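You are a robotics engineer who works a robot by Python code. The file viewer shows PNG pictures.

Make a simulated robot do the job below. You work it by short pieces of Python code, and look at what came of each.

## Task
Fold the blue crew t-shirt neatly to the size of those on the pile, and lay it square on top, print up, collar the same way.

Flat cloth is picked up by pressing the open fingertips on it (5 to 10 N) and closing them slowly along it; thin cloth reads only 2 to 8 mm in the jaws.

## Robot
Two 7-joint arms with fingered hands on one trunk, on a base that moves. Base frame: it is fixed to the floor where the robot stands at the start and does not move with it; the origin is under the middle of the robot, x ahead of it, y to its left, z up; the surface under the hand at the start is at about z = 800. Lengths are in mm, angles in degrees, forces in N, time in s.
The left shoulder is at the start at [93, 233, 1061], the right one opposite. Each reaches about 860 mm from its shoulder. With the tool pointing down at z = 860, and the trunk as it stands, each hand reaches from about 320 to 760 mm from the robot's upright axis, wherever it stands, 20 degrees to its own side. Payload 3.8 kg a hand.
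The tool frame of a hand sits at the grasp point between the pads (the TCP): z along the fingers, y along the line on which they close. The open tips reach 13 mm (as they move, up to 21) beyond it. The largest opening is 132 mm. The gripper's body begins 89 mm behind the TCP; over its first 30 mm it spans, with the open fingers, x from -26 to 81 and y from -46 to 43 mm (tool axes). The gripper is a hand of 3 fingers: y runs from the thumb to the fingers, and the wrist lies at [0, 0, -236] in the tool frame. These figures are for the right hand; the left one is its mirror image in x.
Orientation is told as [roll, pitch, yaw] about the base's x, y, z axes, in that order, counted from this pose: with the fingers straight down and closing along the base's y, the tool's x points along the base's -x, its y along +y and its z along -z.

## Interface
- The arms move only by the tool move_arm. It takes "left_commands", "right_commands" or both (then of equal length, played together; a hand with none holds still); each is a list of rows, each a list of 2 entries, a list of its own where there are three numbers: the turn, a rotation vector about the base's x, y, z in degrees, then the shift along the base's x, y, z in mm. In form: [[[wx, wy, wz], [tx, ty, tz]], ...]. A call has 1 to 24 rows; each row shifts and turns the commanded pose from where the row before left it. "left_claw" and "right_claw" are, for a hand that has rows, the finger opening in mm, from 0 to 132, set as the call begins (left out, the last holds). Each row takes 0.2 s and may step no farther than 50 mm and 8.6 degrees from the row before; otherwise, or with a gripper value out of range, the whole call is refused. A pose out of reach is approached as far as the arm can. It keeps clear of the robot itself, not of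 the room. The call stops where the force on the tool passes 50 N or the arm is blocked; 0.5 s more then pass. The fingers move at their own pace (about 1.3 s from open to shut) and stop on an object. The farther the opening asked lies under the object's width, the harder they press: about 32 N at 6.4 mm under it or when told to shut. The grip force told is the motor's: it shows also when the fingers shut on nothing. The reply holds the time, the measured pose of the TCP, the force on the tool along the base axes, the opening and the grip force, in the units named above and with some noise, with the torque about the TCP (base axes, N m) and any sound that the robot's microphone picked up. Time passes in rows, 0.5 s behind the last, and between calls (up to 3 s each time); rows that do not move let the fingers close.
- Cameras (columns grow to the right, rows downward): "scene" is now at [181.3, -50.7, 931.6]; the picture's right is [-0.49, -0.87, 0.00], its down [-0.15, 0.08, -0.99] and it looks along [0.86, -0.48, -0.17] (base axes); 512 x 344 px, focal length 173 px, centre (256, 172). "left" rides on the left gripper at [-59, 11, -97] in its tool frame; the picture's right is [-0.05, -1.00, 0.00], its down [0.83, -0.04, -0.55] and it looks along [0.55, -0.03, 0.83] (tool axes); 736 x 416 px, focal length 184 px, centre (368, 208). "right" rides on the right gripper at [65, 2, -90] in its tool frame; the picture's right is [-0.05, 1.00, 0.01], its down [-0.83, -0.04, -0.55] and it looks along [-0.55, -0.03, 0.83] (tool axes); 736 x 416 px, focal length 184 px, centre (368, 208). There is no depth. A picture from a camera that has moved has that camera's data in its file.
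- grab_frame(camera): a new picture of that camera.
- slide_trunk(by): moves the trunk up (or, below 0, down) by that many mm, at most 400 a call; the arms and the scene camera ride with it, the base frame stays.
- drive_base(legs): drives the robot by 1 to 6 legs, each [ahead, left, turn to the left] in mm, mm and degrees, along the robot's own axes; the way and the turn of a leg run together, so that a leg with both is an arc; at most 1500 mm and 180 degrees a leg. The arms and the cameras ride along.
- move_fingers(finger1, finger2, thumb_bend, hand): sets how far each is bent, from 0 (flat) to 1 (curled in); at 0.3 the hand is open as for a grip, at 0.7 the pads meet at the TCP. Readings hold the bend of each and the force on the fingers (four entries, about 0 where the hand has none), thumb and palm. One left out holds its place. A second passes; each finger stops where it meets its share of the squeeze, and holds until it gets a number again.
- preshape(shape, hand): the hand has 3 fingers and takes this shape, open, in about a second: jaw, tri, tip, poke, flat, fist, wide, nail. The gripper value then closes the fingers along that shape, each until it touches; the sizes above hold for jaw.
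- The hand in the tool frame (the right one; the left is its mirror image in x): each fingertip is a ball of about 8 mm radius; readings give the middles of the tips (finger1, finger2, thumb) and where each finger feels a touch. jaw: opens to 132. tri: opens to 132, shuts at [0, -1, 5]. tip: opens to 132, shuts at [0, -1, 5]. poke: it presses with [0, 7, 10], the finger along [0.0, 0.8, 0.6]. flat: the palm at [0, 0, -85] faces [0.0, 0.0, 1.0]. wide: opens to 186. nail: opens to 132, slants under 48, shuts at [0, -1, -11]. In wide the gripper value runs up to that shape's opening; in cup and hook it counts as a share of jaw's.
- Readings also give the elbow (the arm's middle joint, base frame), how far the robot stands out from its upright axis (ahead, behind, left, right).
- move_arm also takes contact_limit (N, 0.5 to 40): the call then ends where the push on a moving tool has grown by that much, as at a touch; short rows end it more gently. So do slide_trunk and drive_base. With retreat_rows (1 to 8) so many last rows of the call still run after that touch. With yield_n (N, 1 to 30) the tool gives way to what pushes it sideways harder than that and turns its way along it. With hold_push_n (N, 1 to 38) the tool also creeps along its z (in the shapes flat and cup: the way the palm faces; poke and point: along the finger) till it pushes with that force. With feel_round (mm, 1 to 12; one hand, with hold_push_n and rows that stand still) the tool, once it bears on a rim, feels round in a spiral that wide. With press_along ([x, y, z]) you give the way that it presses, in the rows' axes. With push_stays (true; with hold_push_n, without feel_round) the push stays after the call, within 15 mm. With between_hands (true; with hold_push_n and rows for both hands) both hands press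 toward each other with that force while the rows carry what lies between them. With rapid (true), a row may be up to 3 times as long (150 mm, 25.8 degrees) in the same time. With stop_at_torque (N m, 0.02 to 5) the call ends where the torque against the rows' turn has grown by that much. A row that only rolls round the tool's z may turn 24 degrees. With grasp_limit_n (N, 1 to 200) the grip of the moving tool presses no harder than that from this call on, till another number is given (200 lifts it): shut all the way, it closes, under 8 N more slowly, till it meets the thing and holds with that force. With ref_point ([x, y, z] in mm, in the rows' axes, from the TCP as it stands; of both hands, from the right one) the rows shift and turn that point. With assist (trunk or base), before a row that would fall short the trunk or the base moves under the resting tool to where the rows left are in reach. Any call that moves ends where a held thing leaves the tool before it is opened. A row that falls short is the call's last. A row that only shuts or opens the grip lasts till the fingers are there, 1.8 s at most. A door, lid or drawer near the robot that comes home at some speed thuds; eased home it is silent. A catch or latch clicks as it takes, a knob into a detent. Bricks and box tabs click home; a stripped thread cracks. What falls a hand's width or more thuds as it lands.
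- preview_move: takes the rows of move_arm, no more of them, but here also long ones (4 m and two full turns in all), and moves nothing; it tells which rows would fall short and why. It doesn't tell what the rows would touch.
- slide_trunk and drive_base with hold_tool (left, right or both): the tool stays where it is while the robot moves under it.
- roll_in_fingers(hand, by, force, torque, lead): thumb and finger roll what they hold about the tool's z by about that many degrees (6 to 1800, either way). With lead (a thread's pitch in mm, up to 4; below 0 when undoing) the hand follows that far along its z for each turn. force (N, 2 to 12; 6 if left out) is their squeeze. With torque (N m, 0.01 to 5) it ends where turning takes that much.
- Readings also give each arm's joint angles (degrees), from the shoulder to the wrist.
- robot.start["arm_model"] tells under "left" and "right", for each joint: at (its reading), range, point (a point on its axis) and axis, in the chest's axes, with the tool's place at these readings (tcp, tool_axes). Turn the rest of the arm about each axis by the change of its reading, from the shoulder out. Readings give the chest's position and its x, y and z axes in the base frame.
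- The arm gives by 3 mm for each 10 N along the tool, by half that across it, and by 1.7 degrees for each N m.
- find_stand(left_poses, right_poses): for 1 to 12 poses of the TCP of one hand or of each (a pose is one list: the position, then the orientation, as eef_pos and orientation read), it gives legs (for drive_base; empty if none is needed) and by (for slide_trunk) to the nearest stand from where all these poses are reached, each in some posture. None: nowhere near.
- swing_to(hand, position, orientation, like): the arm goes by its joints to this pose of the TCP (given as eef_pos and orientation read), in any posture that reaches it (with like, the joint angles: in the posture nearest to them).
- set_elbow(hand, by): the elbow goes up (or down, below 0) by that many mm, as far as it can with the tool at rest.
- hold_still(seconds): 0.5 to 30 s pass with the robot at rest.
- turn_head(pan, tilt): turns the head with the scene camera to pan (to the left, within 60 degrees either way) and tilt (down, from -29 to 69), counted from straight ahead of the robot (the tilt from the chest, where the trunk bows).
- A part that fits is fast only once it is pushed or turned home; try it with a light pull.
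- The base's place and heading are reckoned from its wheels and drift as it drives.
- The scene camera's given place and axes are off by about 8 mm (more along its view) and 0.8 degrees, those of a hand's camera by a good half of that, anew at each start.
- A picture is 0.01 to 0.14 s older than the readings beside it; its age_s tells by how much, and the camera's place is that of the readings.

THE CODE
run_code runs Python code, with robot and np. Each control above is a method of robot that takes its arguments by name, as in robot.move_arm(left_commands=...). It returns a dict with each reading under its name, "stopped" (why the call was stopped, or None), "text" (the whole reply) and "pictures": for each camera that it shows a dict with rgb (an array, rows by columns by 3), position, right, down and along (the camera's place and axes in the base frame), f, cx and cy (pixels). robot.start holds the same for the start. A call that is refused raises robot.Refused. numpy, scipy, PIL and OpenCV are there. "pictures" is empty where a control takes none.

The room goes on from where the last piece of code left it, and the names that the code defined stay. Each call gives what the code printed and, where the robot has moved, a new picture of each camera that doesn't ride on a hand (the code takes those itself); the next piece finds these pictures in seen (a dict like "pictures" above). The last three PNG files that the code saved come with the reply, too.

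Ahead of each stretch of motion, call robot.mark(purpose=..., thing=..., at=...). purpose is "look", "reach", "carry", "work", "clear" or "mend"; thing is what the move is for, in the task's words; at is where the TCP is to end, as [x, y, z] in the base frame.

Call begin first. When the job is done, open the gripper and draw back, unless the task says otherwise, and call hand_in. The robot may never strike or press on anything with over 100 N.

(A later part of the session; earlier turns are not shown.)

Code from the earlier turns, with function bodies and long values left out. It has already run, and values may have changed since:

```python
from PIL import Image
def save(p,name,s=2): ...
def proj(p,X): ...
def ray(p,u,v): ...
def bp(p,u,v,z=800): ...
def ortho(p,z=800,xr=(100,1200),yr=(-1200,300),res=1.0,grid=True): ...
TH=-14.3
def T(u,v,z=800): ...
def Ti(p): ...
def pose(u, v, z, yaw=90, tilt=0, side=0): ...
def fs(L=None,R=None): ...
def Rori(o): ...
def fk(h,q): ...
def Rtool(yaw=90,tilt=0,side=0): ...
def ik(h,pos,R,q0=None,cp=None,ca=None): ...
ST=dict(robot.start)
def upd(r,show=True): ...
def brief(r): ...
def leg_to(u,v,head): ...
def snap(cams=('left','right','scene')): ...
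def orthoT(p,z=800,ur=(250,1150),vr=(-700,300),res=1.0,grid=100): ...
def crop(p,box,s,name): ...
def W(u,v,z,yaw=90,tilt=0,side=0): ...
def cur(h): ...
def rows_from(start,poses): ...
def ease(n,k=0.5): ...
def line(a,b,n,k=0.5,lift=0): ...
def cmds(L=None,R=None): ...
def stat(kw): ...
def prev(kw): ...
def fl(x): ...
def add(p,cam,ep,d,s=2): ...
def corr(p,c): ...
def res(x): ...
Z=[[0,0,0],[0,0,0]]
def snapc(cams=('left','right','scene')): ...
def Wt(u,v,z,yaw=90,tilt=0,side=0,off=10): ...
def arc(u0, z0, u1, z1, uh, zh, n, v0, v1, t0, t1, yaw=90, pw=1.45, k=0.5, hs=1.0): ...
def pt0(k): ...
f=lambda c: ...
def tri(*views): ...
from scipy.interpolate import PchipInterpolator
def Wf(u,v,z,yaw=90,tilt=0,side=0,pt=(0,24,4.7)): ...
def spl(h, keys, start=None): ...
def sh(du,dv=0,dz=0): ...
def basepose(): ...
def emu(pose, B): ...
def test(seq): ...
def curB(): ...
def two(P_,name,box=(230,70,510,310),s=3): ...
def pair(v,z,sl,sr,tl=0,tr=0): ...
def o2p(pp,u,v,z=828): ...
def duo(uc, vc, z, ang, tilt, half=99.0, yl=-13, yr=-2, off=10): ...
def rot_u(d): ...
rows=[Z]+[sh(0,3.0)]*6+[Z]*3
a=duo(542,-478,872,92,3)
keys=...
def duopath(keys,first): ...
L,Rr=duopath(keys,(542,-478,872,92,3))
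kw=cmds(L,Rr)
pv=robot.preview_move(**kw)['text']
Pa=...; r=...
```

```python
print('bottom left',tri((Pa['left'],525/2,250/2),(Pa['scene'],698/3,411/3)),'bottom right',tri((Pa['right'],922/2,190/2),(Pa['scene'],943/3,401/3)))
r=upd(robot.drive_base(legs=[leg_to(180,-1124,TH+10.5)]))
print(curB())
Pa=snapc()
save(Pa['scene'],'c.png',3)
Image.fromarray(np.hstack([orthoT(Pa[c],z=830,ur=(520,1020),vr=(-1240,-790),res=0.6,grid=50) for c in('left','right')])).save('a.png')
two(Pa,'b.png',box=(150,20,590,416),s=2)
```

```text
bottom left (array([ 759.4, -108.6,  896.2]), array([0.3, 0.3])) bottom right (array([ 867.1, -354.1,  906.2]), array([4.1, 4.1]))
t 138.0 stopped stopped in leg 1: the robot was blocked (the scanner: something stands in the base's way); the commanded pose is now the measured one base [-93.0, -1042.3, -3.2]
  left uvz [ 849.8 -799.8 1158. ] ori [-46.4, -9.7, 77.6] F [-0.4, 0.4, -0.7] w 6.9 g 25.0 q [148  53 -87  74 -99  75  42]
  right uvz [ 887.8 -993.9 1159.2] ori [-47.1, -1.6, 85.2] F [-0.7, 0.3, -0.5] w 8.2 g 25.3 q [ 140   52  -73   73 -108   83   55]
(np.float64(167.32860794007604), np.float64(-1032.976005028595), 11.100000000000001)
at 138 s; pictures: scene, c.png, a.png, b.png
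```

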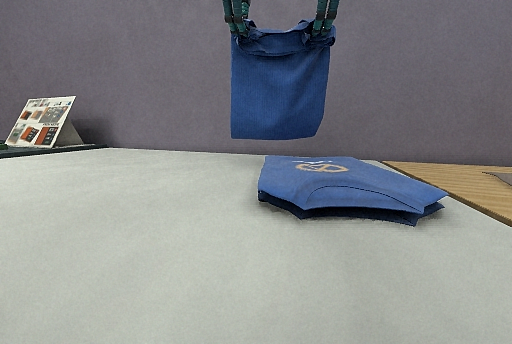

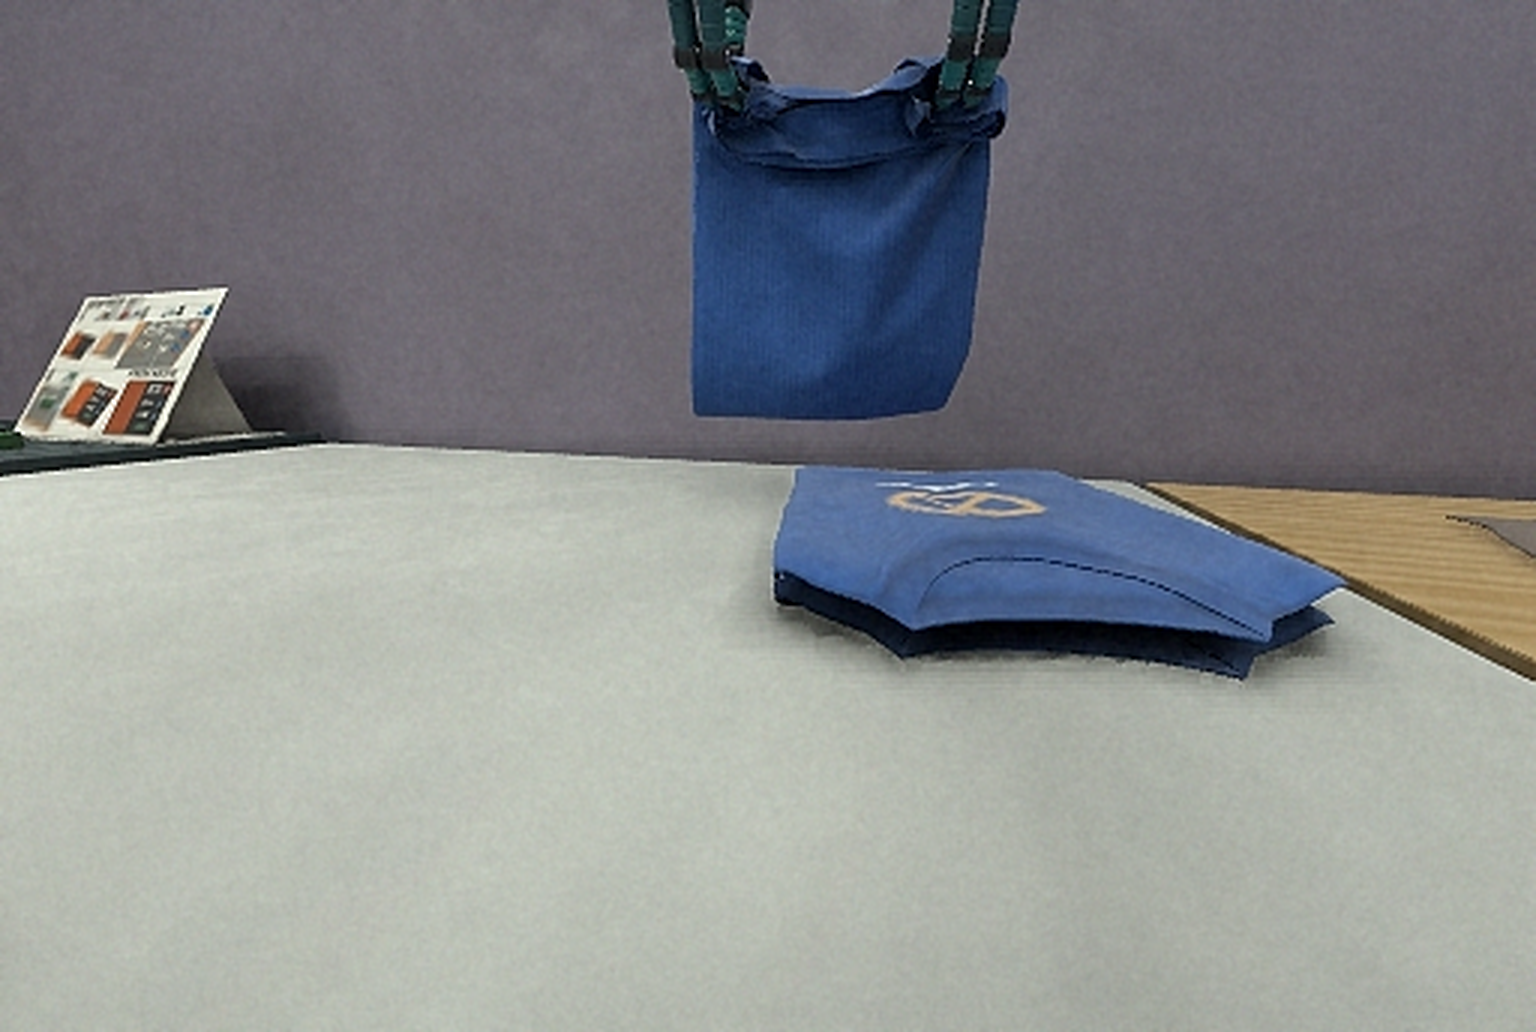

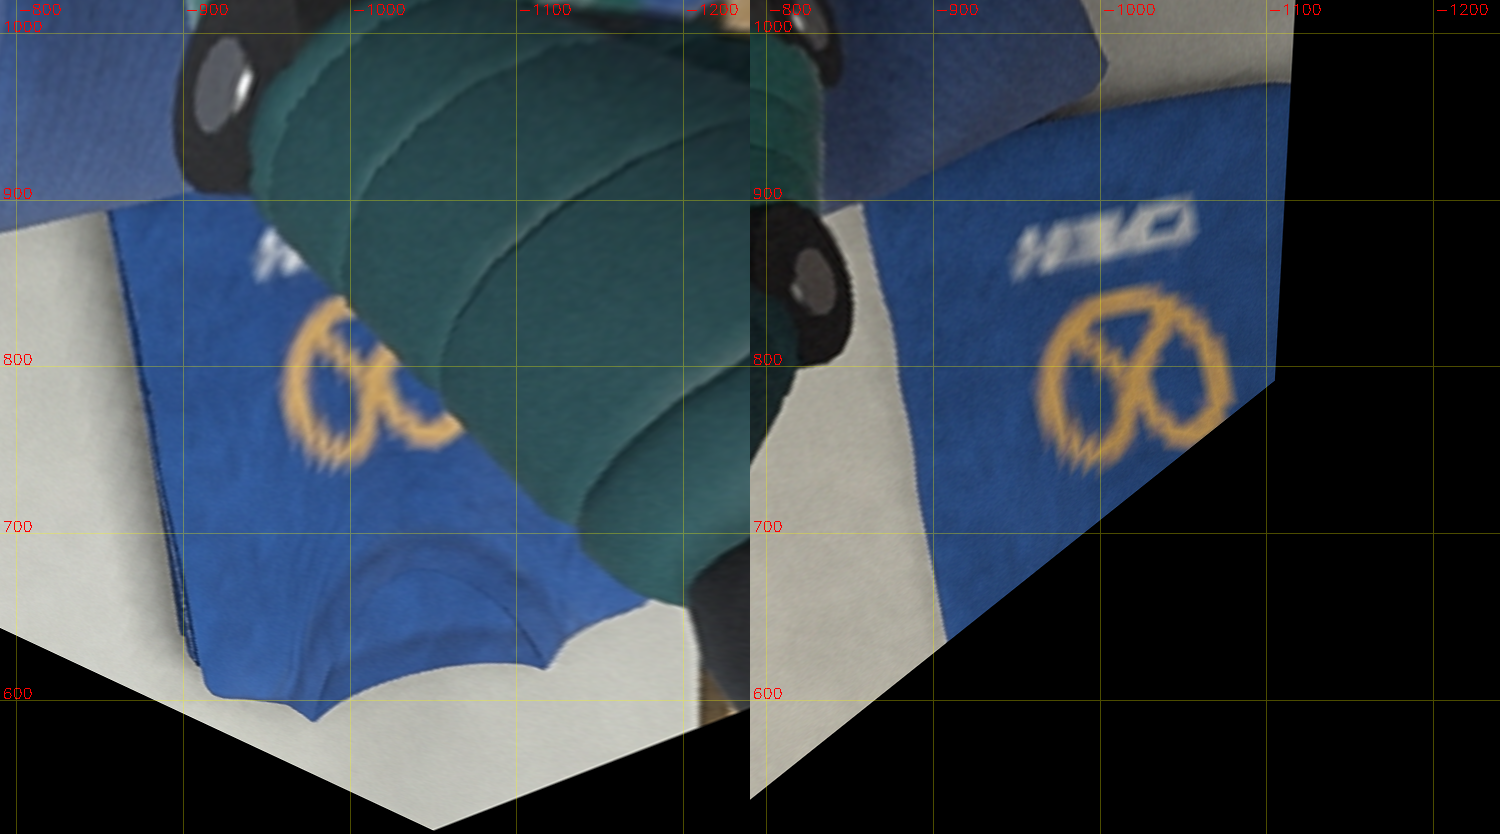

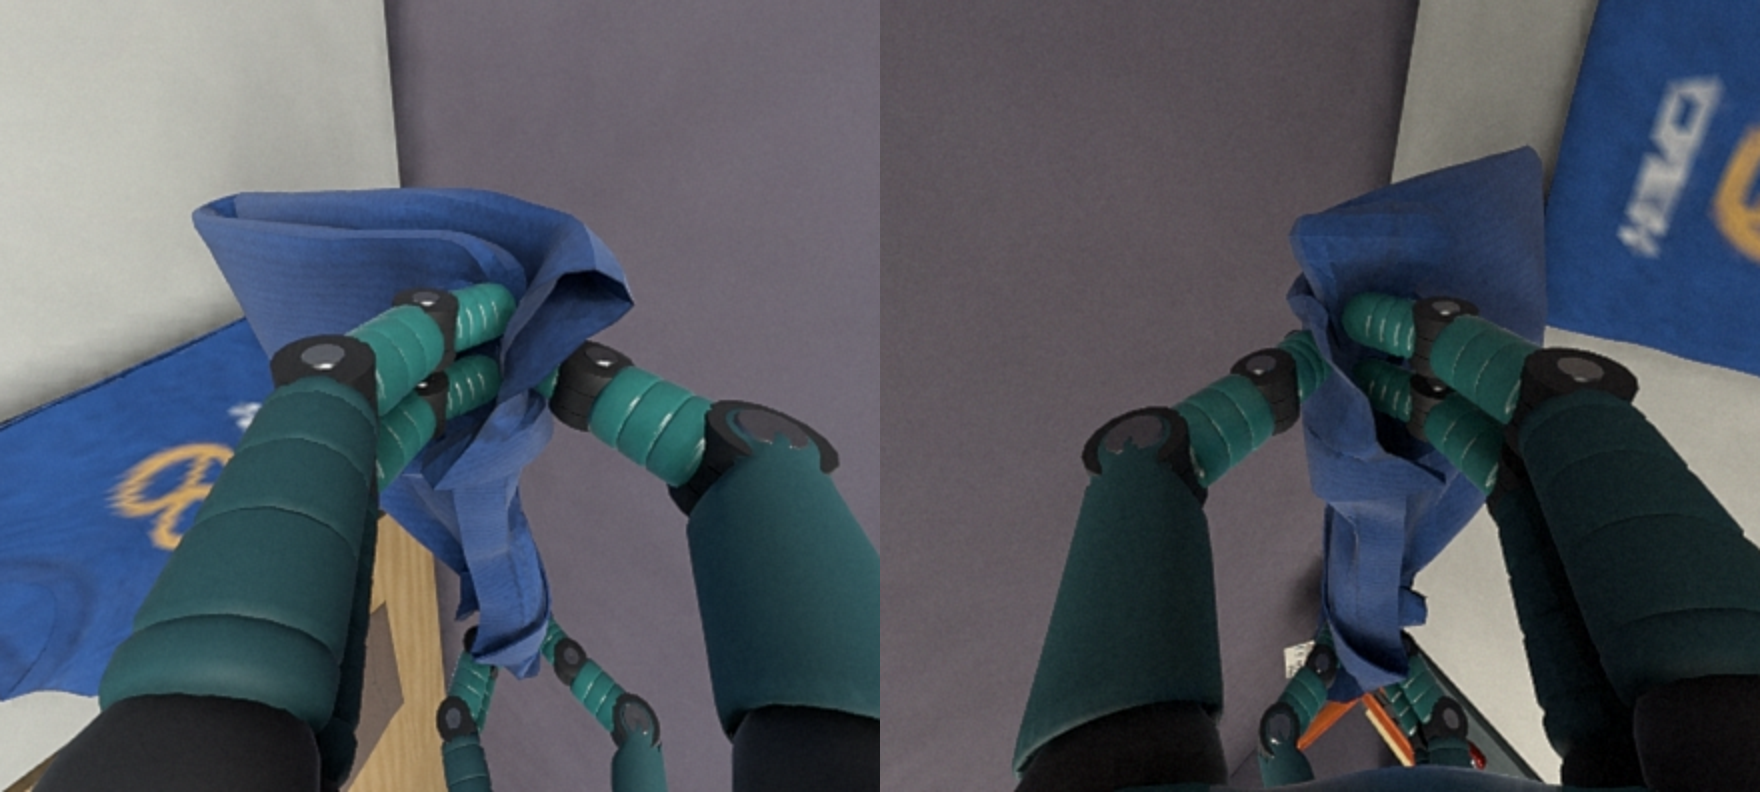

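```python
import inspect
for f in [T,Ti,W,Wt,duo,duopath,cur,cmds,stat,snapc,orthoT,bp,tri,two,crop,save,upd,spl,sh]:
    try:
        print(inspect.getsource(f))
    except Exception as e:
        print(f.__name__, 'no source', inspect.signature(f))
print(ST.keys())
P=snapc()
print(P.keys())
save(P['scene'],'s.png',2)
save(P['left'],'l.png',1.5)
save(P['right'],'r.png',1.5)
```

```text
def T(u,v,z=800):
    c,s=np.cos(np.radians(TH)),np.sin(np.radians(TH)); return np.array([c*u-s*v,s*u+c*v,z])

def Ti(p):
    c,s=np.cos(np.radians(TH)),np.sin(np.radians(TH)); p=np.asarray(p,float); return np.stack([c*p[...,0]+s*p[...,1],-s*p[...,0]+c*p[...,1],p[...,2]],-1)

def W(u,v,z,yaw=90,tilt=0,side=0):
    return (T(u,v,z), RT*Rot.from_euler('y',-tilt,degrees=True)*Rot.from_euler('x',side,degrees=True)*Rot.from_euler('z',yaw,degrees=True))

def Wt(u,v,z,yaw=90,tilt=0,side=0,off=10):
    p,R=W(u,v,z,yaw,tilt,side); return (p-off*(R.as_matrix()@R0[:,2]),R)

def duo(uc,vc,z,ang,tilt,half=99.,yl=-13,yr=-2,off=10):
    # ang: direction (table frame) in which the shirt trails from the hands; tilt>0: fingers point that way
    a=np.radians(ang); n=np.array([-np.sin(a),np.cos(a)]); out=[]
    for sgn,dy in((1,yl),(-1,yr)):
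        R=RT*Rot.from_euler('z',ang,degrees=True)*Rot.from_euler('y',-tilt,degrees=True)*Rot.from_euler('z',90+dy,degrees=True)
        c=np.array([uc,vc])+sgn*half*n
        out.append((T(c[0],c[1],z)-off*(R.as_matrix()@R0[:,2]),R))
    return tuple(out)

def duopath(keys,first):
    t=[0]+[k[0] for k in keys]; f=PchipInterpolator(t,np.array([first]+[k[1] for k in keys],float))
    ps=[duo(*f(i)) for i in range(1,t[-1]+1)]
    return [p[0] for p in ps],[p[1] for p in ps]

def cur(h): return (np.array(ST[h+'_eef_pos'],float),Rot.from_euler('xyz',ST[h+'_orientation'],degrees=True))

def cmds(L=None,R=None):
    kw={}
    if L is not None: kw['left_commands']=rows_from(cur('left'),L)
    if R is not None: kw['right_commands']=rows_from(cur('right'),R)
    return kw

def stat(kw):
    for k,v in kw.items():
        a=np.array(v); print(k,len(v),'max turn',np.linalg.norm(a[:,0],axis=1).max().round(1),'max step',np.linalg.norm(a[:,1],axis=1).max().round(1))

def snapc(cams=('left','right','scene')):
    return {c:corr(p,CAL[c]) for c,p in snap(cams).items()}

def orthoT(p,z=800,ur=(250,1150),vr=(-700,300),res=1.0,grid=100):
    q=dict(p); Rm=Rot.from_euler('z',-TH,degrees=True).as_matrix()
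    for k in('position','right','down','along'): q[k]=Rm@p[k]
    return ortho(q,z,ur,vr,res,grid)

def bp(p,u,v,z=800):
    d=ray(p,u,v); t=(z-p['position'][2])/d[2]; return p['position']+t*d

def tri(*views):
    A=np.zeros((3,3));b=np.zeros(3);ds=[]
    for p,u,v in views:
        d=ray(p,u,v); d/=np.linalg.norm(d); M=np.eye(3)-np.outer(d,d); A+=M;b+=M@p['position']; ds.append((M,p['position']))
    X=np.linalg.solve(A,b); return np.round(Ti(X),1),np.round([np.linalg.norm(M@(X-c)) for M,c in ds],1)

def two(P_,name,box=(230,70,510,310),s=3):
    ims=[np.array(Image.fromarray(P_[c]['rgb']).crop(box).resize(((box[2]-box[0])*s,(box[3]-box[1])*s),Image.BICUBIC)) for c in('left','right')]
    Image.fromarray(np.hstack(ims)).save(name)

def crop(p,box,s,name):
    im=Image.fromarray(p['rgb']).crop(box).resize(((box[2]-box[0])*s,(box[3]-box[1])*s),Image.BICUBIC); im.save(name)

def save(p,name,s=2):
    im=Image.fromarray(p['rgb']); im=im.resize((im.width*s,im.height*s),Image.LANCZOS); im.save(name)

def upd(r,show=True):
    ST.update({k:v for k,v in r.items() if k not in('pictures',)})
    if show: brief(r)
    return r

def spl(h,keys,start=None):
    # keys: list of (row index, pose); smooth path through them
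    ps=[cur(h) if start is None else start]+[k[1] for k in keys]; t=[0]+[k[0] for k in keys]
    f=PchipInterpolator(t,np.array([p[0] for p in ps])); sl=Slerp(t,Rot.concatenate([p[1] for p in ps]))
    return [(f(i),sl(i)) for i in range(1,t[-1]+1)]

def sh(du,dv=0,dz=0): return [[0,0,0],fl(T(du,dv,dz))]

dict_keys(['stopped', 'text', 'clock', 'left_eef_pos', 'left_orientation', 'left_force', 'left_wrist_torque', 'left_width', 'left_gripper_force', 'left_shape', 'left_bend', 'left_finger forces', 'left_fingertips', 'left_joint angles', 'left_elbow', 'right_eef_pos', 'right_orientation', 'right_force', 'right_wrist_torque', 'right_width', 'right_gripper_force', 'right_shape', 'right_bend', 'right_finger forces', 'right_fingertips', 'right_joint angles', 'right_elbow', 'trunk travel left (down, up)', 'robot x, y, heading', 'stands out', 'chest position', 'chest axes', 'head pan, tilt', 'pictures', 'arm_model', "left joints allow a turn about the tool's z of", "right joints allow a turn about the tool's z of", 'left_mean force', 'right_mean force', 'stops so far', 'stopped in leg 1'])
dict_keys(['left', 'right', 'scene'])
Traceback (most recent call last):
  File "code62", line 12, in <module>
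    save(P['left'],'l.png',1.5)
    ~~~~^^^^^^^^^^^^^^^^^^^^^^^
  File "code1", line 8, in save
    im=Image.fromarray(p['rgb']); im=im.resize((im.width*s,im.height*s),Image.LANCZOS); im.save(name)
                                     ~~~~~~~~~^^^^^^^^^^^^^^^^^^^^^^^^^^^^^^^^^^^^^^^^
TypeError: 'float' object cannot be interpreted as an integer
at 139 s; pictures: s.png
```

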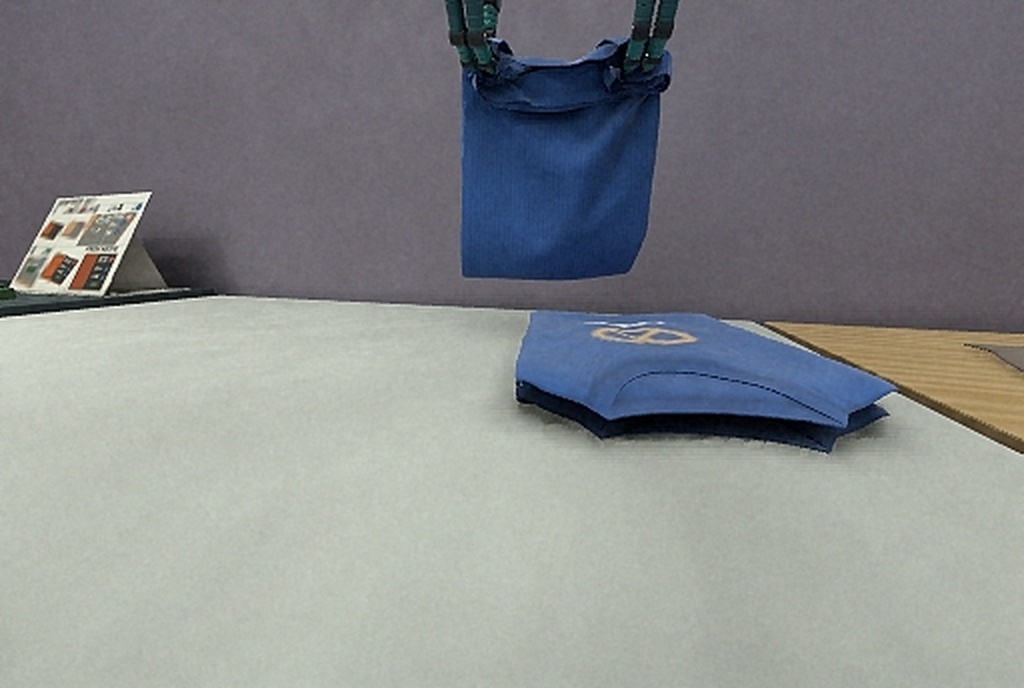

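```python
save(P['left'],'l.png',2)
save(P['right'],'r.png',2)
print(ST['text'])
```

```text
clock: 138.0
left_eef_pos: [625.9, -984.9, 1158.0]
left_orientation: [-46.4, -9.7, 77.6]
left_force: [-0.4, 0.4, -0.7]
left_wrist_torque: [-0.11, 0.11, -0.01]
left_width: 6.9
left_gripper_force: 25.0
left_shape: jaw
left_bend: [0.74, 0.74, 0.62]
left_finger forces: [0.1, 0.0, 0.0, 0.0, 0.0, 0.1]
left_fingertips: [[-12.5, -3.7, 3.8], [12.7, -2.4, 3.0], [0.3, -19.3, 1.8]]
left_joint angles: [148.0, 52.7, -87.3, 73.8, -99.3, 75.4, 42.0]
left_elbow: [280.0, -746.1, 1236.0]
right_eef_pos: [614.8, -1182.4, 1159.2]
right_orientation: [-47.1, -1.6, 85.2]
right_force: [-0.7, 0.3, -0.5]
right_wrist_torque: [-0.04, 0.0, 0.01]
right_width: 8.2
right_gripper_force: 25.3
right_shape: jaw
right_bend: [0.71, 0.7, 0.66]
right_finger forces: [0.0, 0.0, 0.0, 0.0, 0.1, 0.0]
right_fingertips: [[11.8, 6.5, 4.8], [-12.1, 8.3, 5.1], [0.1, -11.5, 2.1]]
right_joint angles: [140.3, 51.5, -73.2, 73.4, -107.7, 82.6, 55.3]
right_elbow: [260.0, -1381.1, 1207.0]
trunk travel left (down, up): [-351.0, 131.0]
robot x, y, heading: [-93.0, -1042.3, -3.2]
stands out: [740.0, 280.0, 390.0, 390.0]
chest position: [-44.5, -1045.1, 1049.5]
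chest axes: [[0.8729, -0.0504, -0.4853], [0.0577, 0.9983, 0.0], [0.4845, -0.028, 0.8743]]
head pan, tilt: [5.1, 13.9]
stops so far: 1
stopped in leg 1: the robot was blocked (the scanner: something stands in the base's way); the commanded pose is now the measured one
at 139 s; pictures: l.png, r.png
```

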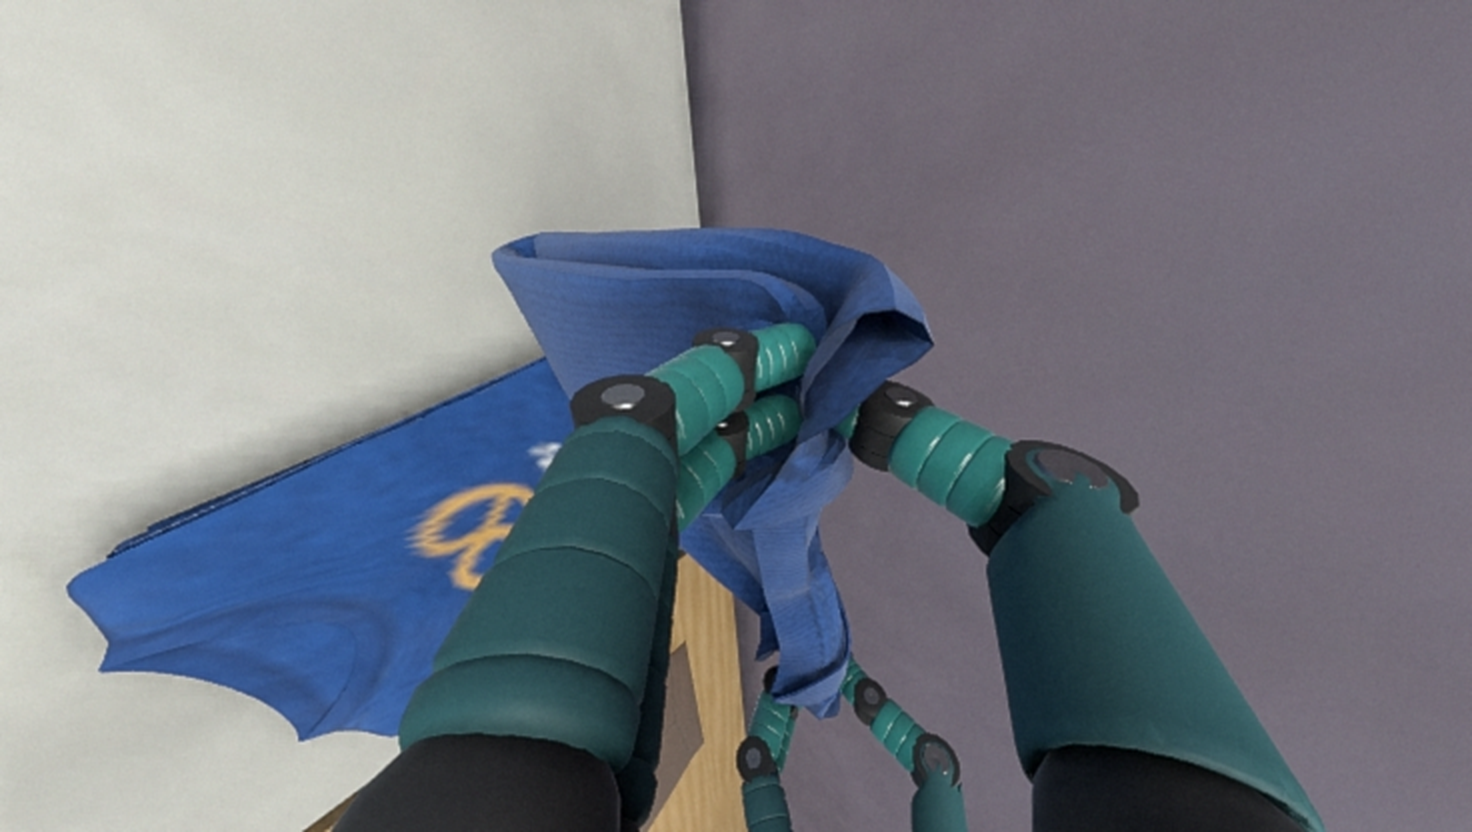

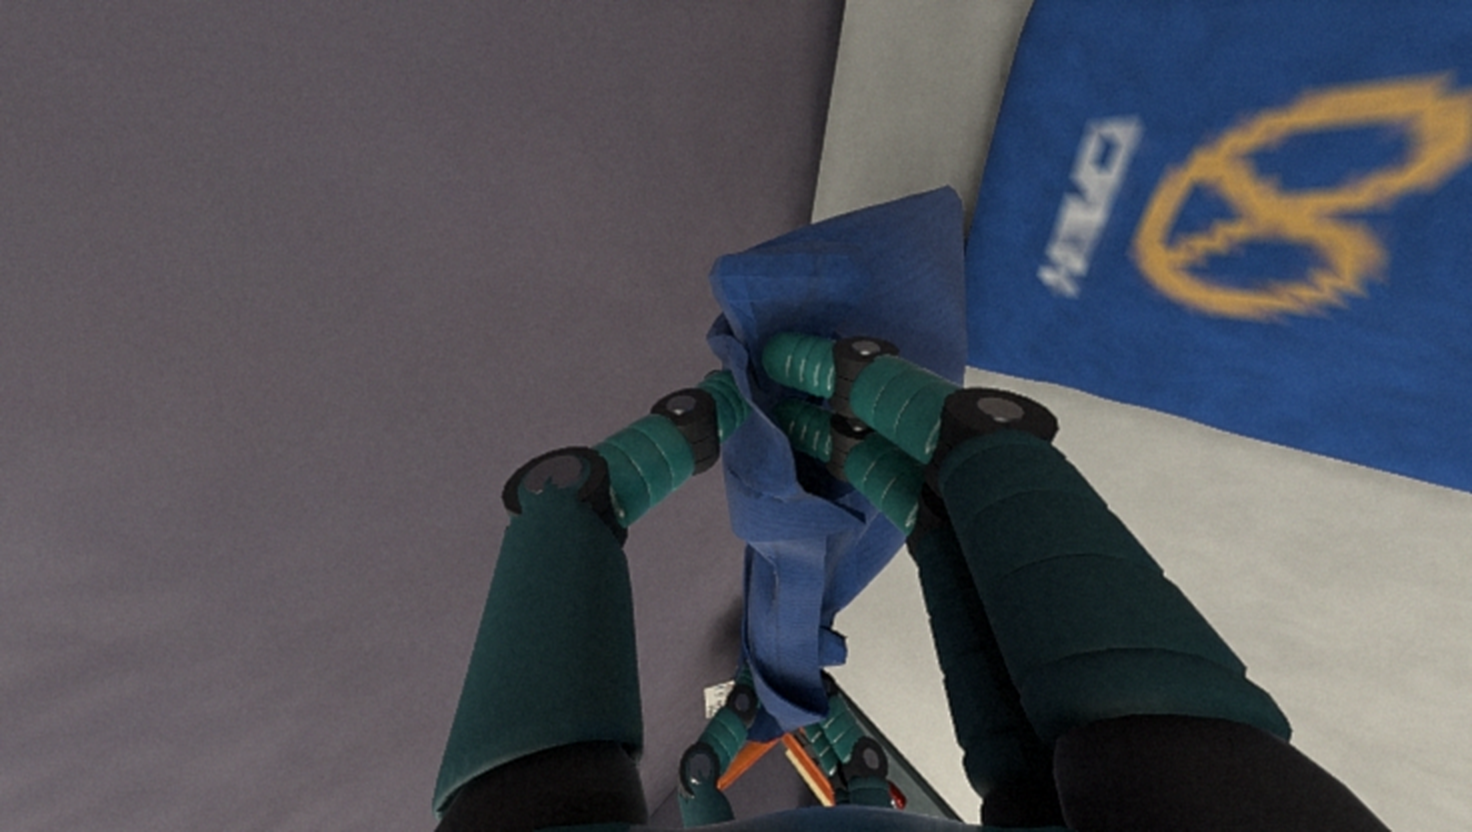

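```python
print(tri((P['scene'],231.5,138),(P['left'],247.5,129)))
print(tri((P['scene'],316,136.5),(P['right'],477,94)))
print([np.round(Ti(P[c]['position']),1) for c in P])
im=orthoT(P['right'],830,(550,1100),(-1250,-800),0.5,50)
print(type(im))
(im if hasattr(im,'save') else Image.fromarray(im)).save('o.png')
first=(876,-895.5,1152,11.1,47)
a,b=duo(*first); print(Ti(a[0]),Ti(b[0]),(a[1]*cur('left')[1].inv()).as_rotvec(degrees=True),(b[1]*cur('right')[1].inv()).as_rotvec(degrees=True))
```

```text
(array([ 858.3, -760.6,  894.3]), array([0.4, 0.4]))
(array([  952. , -1011. ,   898.2]), array([2.9, 2.9]))
[array([ 767.8, -759.9, 1221.8]), array([  833.6, -1063.2,  1229.3]), array([ 365.1, -984.3,  927.4])]
<class 'numpy.ndarray'>
[ 849.76360509 -799.76004279 1158.8199836 ] [ 887.88295446 -994.05599026 1158.8199836 ] [-0.19555511  0.18643758  0.27588231] [-0.12739131  0.12819937  0.23884437]
at 139 s; pictures: o.png
```

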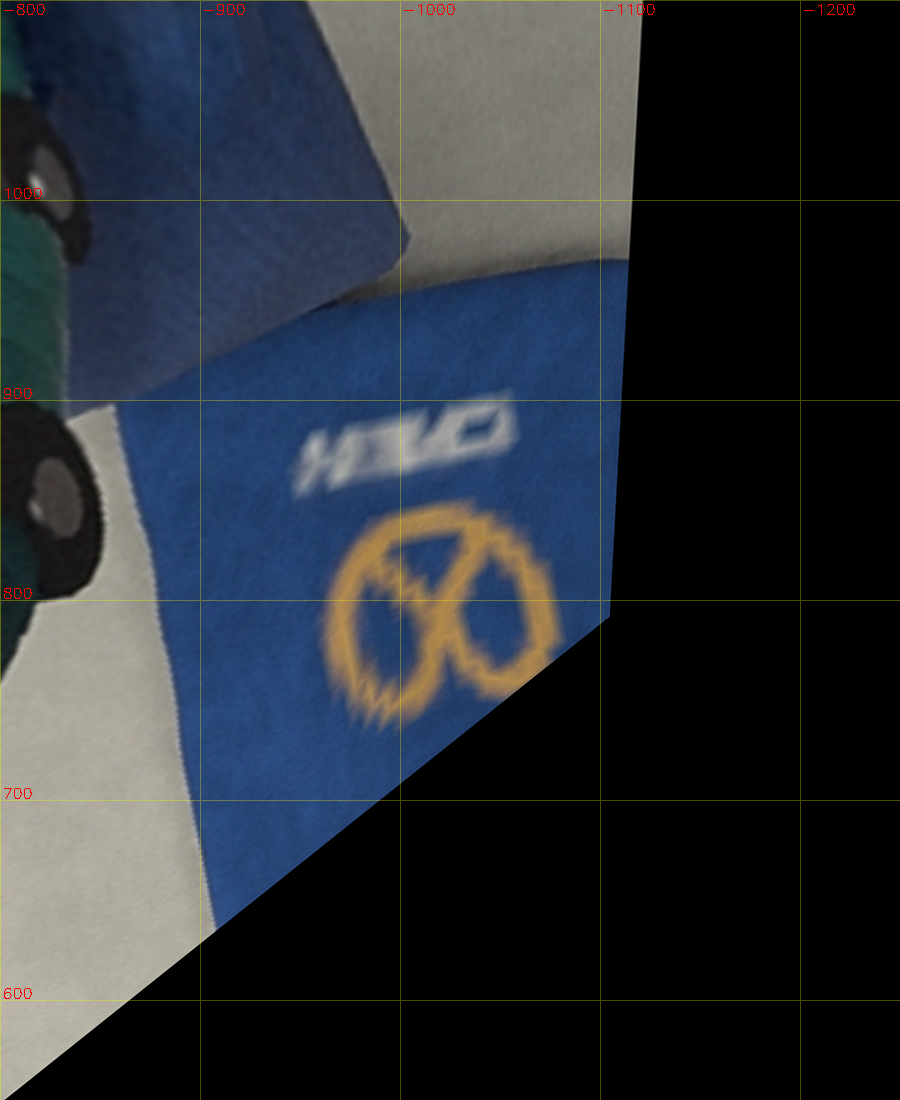

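```python
k1=[(5,(893,-955,1135,7,47)),(10,(908,-996,1098,3,47))]
L,Rr=duopath(k1,first)
k2=[(2,(906,-996,1080,3,46)),(6,(850,-1006,1022,6,38)),(10,(775,-1020,945,9.5,24)),(13,(715,-1031,890,10.5,12)),(16,(680,-1038,850,10.5,5))]
L2,R2=duopath(k2,k1[-1][1])
kw=cmds(L,Rr); stat(kw); r=robot.preview_move(**kw); print(r['text'])
kw2=cmds([L[-1]]+L2,[Rr[-1]]+R2); r=robot.preview_move(**kw2); print(r['text'])
```

```text
left_commands 10 max turn 0.8 max step 14.0
right_commands 10 max turn 0.8 max step 14.1
every row is in reach
left fingertips at the last pose, as now bent (base frame): [[655.0, -1081.0, 1107.0], [646.0, -1104.0, 1103.0], [659.0, -1098.0, 1117.0]]
right fingertips at the last pose, as now bent (base frame): [[603.0, -1296.0, 1097.0], [608.0, -1273.0, 1096.0], [617.0, -1288.0, 1112.0]]
every row is in reach
left fingertips at the last pose, as now bent (base frame): [[415.0, -1065.0, 857.0], [408.0, -1088.0, 857.0], [427.0, -1081.0, 860.0]]
right fingertips at the last pose, as now bent (base frame): [[387.0, -1284.0, 855.0], [389.0, -1260.0, 854.0], [407.0, -1274.0, 859.0]]
at 139 s; pictures: scene
```

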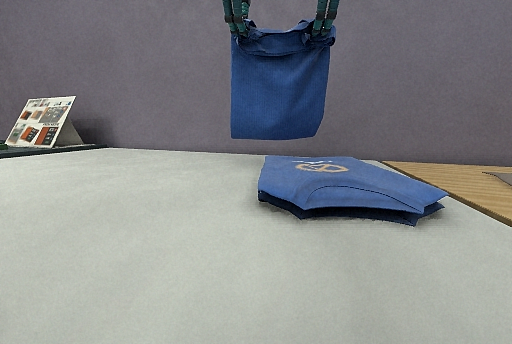

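```python
robot.mark(purpose="carry",thing="blue crew t-shirt",at=fl(L2[-1][0]))
r=upd(robot.move_arm(**kw))
P=snapc()
crop(P['scene'],(180,0,480,240),4,'s.png')
save(P['left'],'l.png',2); save(P['right'],'r.png',2)
```

```text
t 141.2 stopped None base [-93.0, -1042.3, -3.2]
  left uvz [ 895.1 -898.  1104.9] ori [-46.4, -9.7, 69.8] F [0.0, 0.5, -0.7] w 6.8 g 25.3 q [ 143   39  -86   63 -101   68   40]
  right uvz [  906.  -1095.4  1104.5] ori [-47.1, -1.5, 77.4] F [-0.2, 0.2, -0.6] w 8.2 g 25.2 q [ 133   65  -74   86 -112   81   61]
at 141 s; pictures: scene, s.png, l.png, r.png
```

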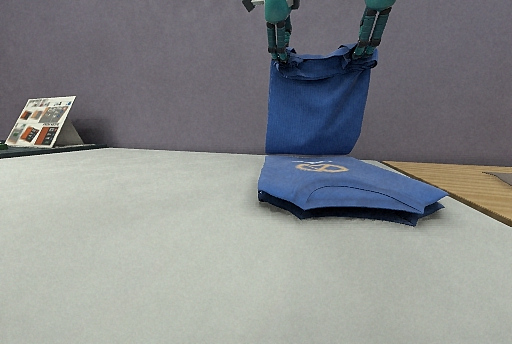

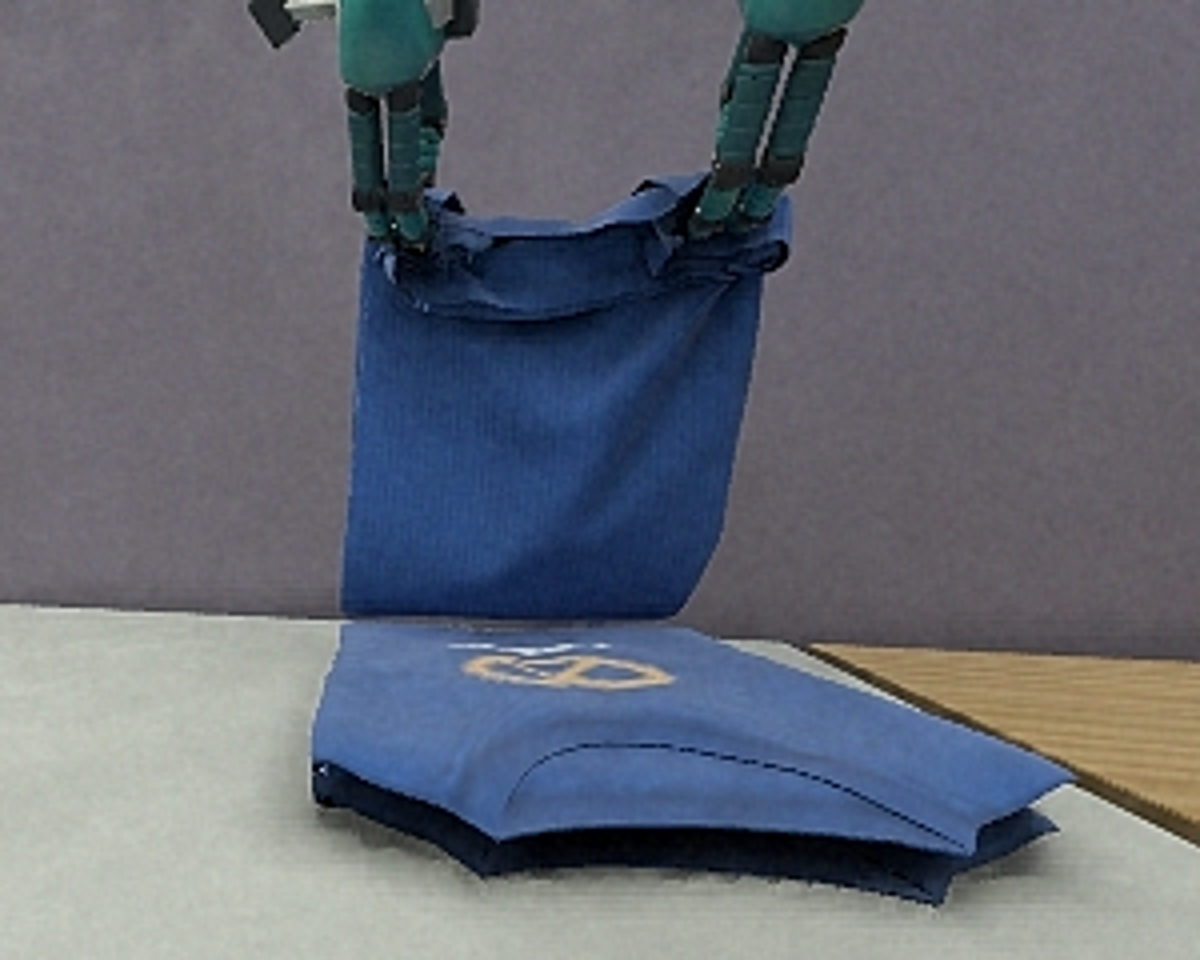

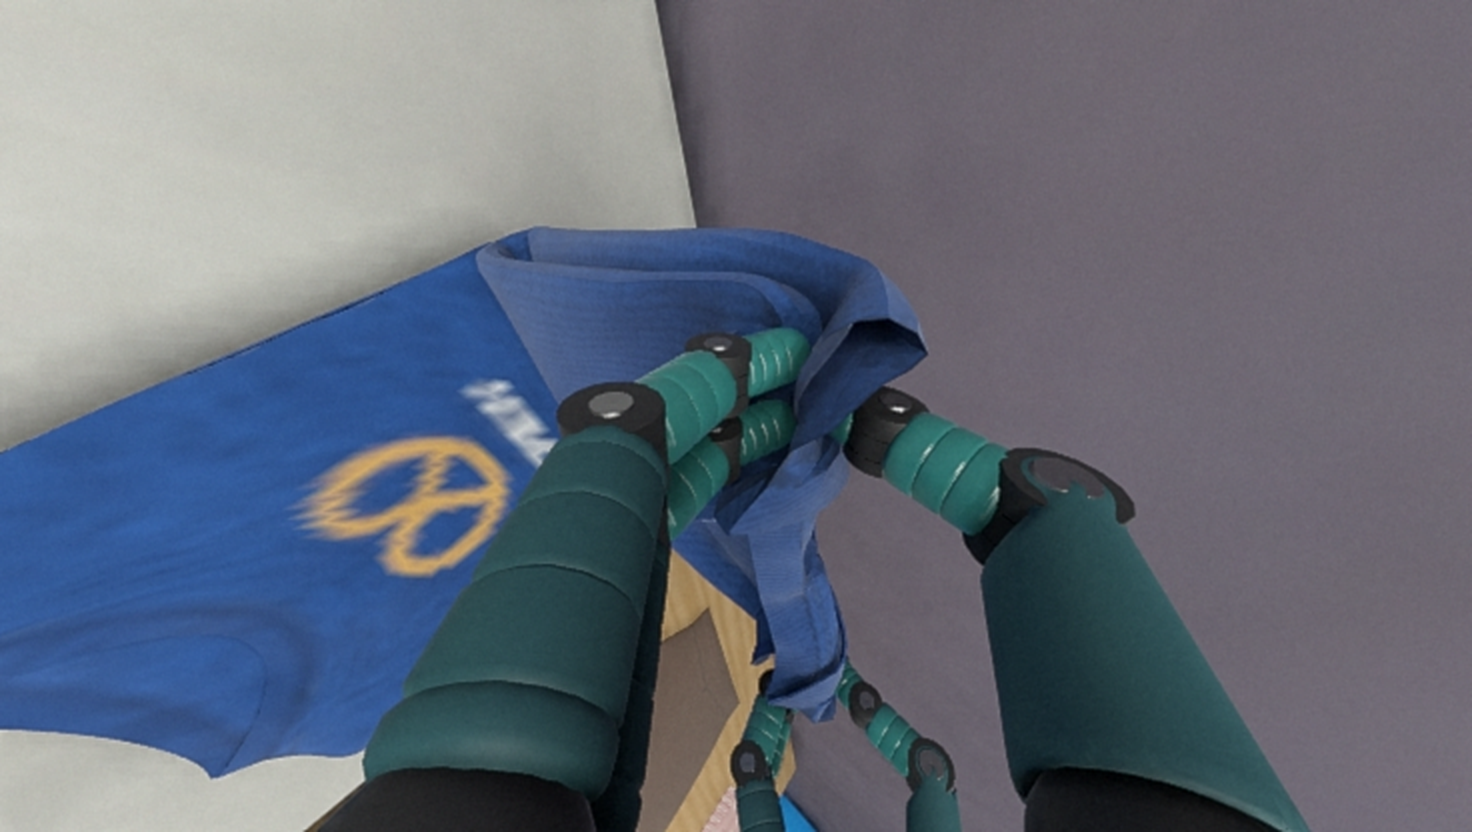

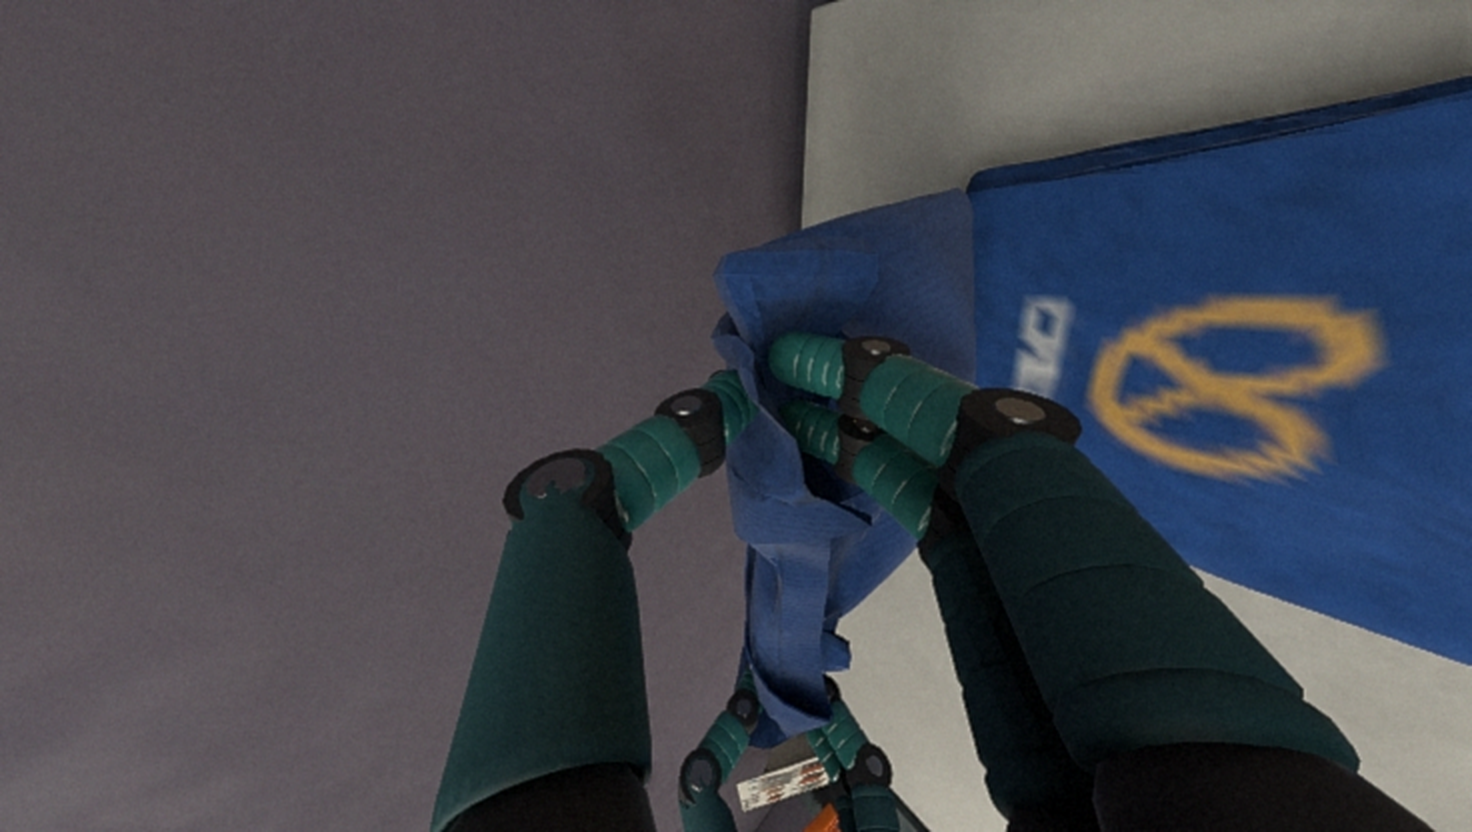

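```python
S=lambda x,y:(P['scene'],180+x/4,y/4)
print('BL',tri(S(343,612),(P['left'],478/2,256/2)))
print('BR',tri(S(682,612),(P['right'],962/2,191/2)))
print('pile FR',tri(S(692,630),(P['right'],970/2,190/2)), Ti(bp(P['right'],970/2,190/2,830)))
a=orthoT(P['left'],830,(550,1050),(-1230,-800),0.6,50); b=orthoT(P['right'],830,(550,1050),(-1230,-800),0.6,50)
Image.fromarray(np.hstack([a,b])).save('o.png')
Pb=P
```

```text
BL (array([ 900.5, -857.6,  846.6]), array([0.7, 0.7]))
BR (array([  962.8, -1118.6,   848.9]), array([3.7, 3.7]))
pile FR (array([  960.6, -1122.4,   836.4]), array([0.8, 0.8])) [  962.98829107 -1121.03734379   830.        ]
at 141 s; pictures: o.png
```

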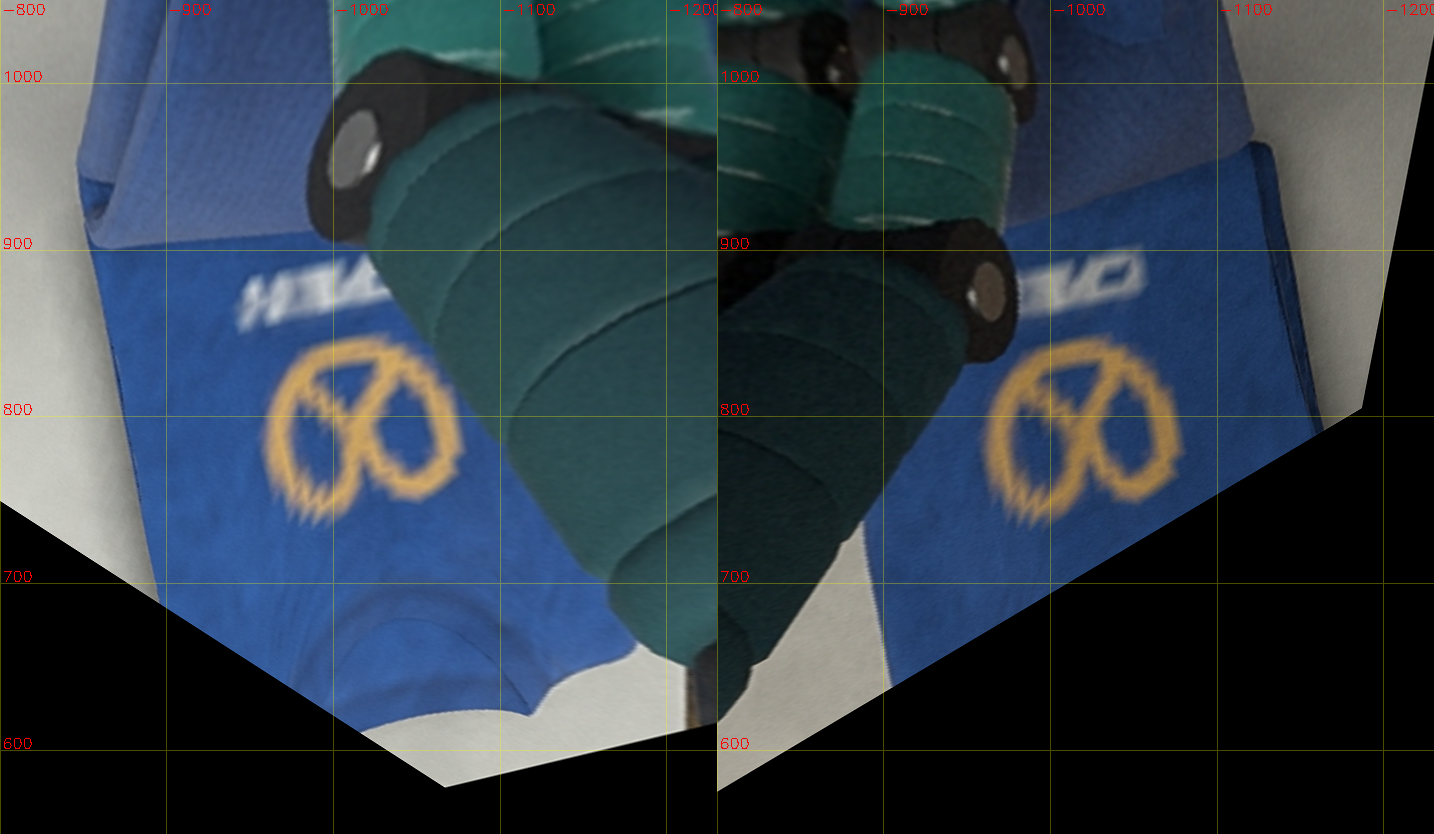

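```python
O=np.array([948.,-988.]); PA=11.0
def pc(s,t=0):
    a=np.radians(PA); return O+s*np.array([np.cos(a),np.sin(a)])+t*np.array([-np.sin(a),np.cos(a)])
def ci(p):
    a=np.radians(PA); d=np.asarray(p,float)[:2]-O; return np.round([d@[np.cos(a),np.sin(a)],d@[-np.sin(a),np.cos(a)]],1)
def dk(s,t,z,ang,tilt): return (*pc(s,t),z,ang,tilt)
k2=[(2,dk(-42,0,1080,3,46)),(6,dk(-98,0,1032,6,37)),(9,dk(-160,0,983,9,25)),(12,dk(-215,0,933,10.5,11)),(15,dk(-250,0,897,11,0))]
L2,R2=duopath(k2,k1[-1][1])
kw=cmds(L2,R2); stat(kw); r=robot.preview_move(**kw); print(r['text'][:200])
if 'every row' in r['text']:
    r=upd(robot.move_arm(**kw))
P=snapc()
crop(P['scene'],(200,60,500,260),4,'s.png')
save(P['left'],'l.png',2); save(P['right'],'r.png',2)
```

```text
left_commands 15 max turn 4.9 max step 28.3
right_commands 15 max turn 4.9 max step 25.3
every row is in reach
left fingertips at the last pose, as now bent (base frame): [[437.0, -1067.0, 903.0], [431.0, -1090.0, 904.0], [449.0, -1083.0, 905.0]]
right fingertips at the last pose, as now 
t 144.9 stopped None base [-93.0, -1042.3, -3.2]
  left uvz [ 683.7 -938.6  907.6] ori [0.4, 0.2, 73.9] F [0.2, 0.3, -0.2] w 6.0 g 25.3 q [132  40 -86  84 -72  86  58]
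  right uvz [  721.  -1133.    907.9] ori [0.1, -0.2, 84.5] F [-0.1, -0.3, -0.4] w 8.2 g 24.8 q [120  72 -76 101 -77  92  59]
at 145 s; pictures: scene, s.png, l.png, r.png
```

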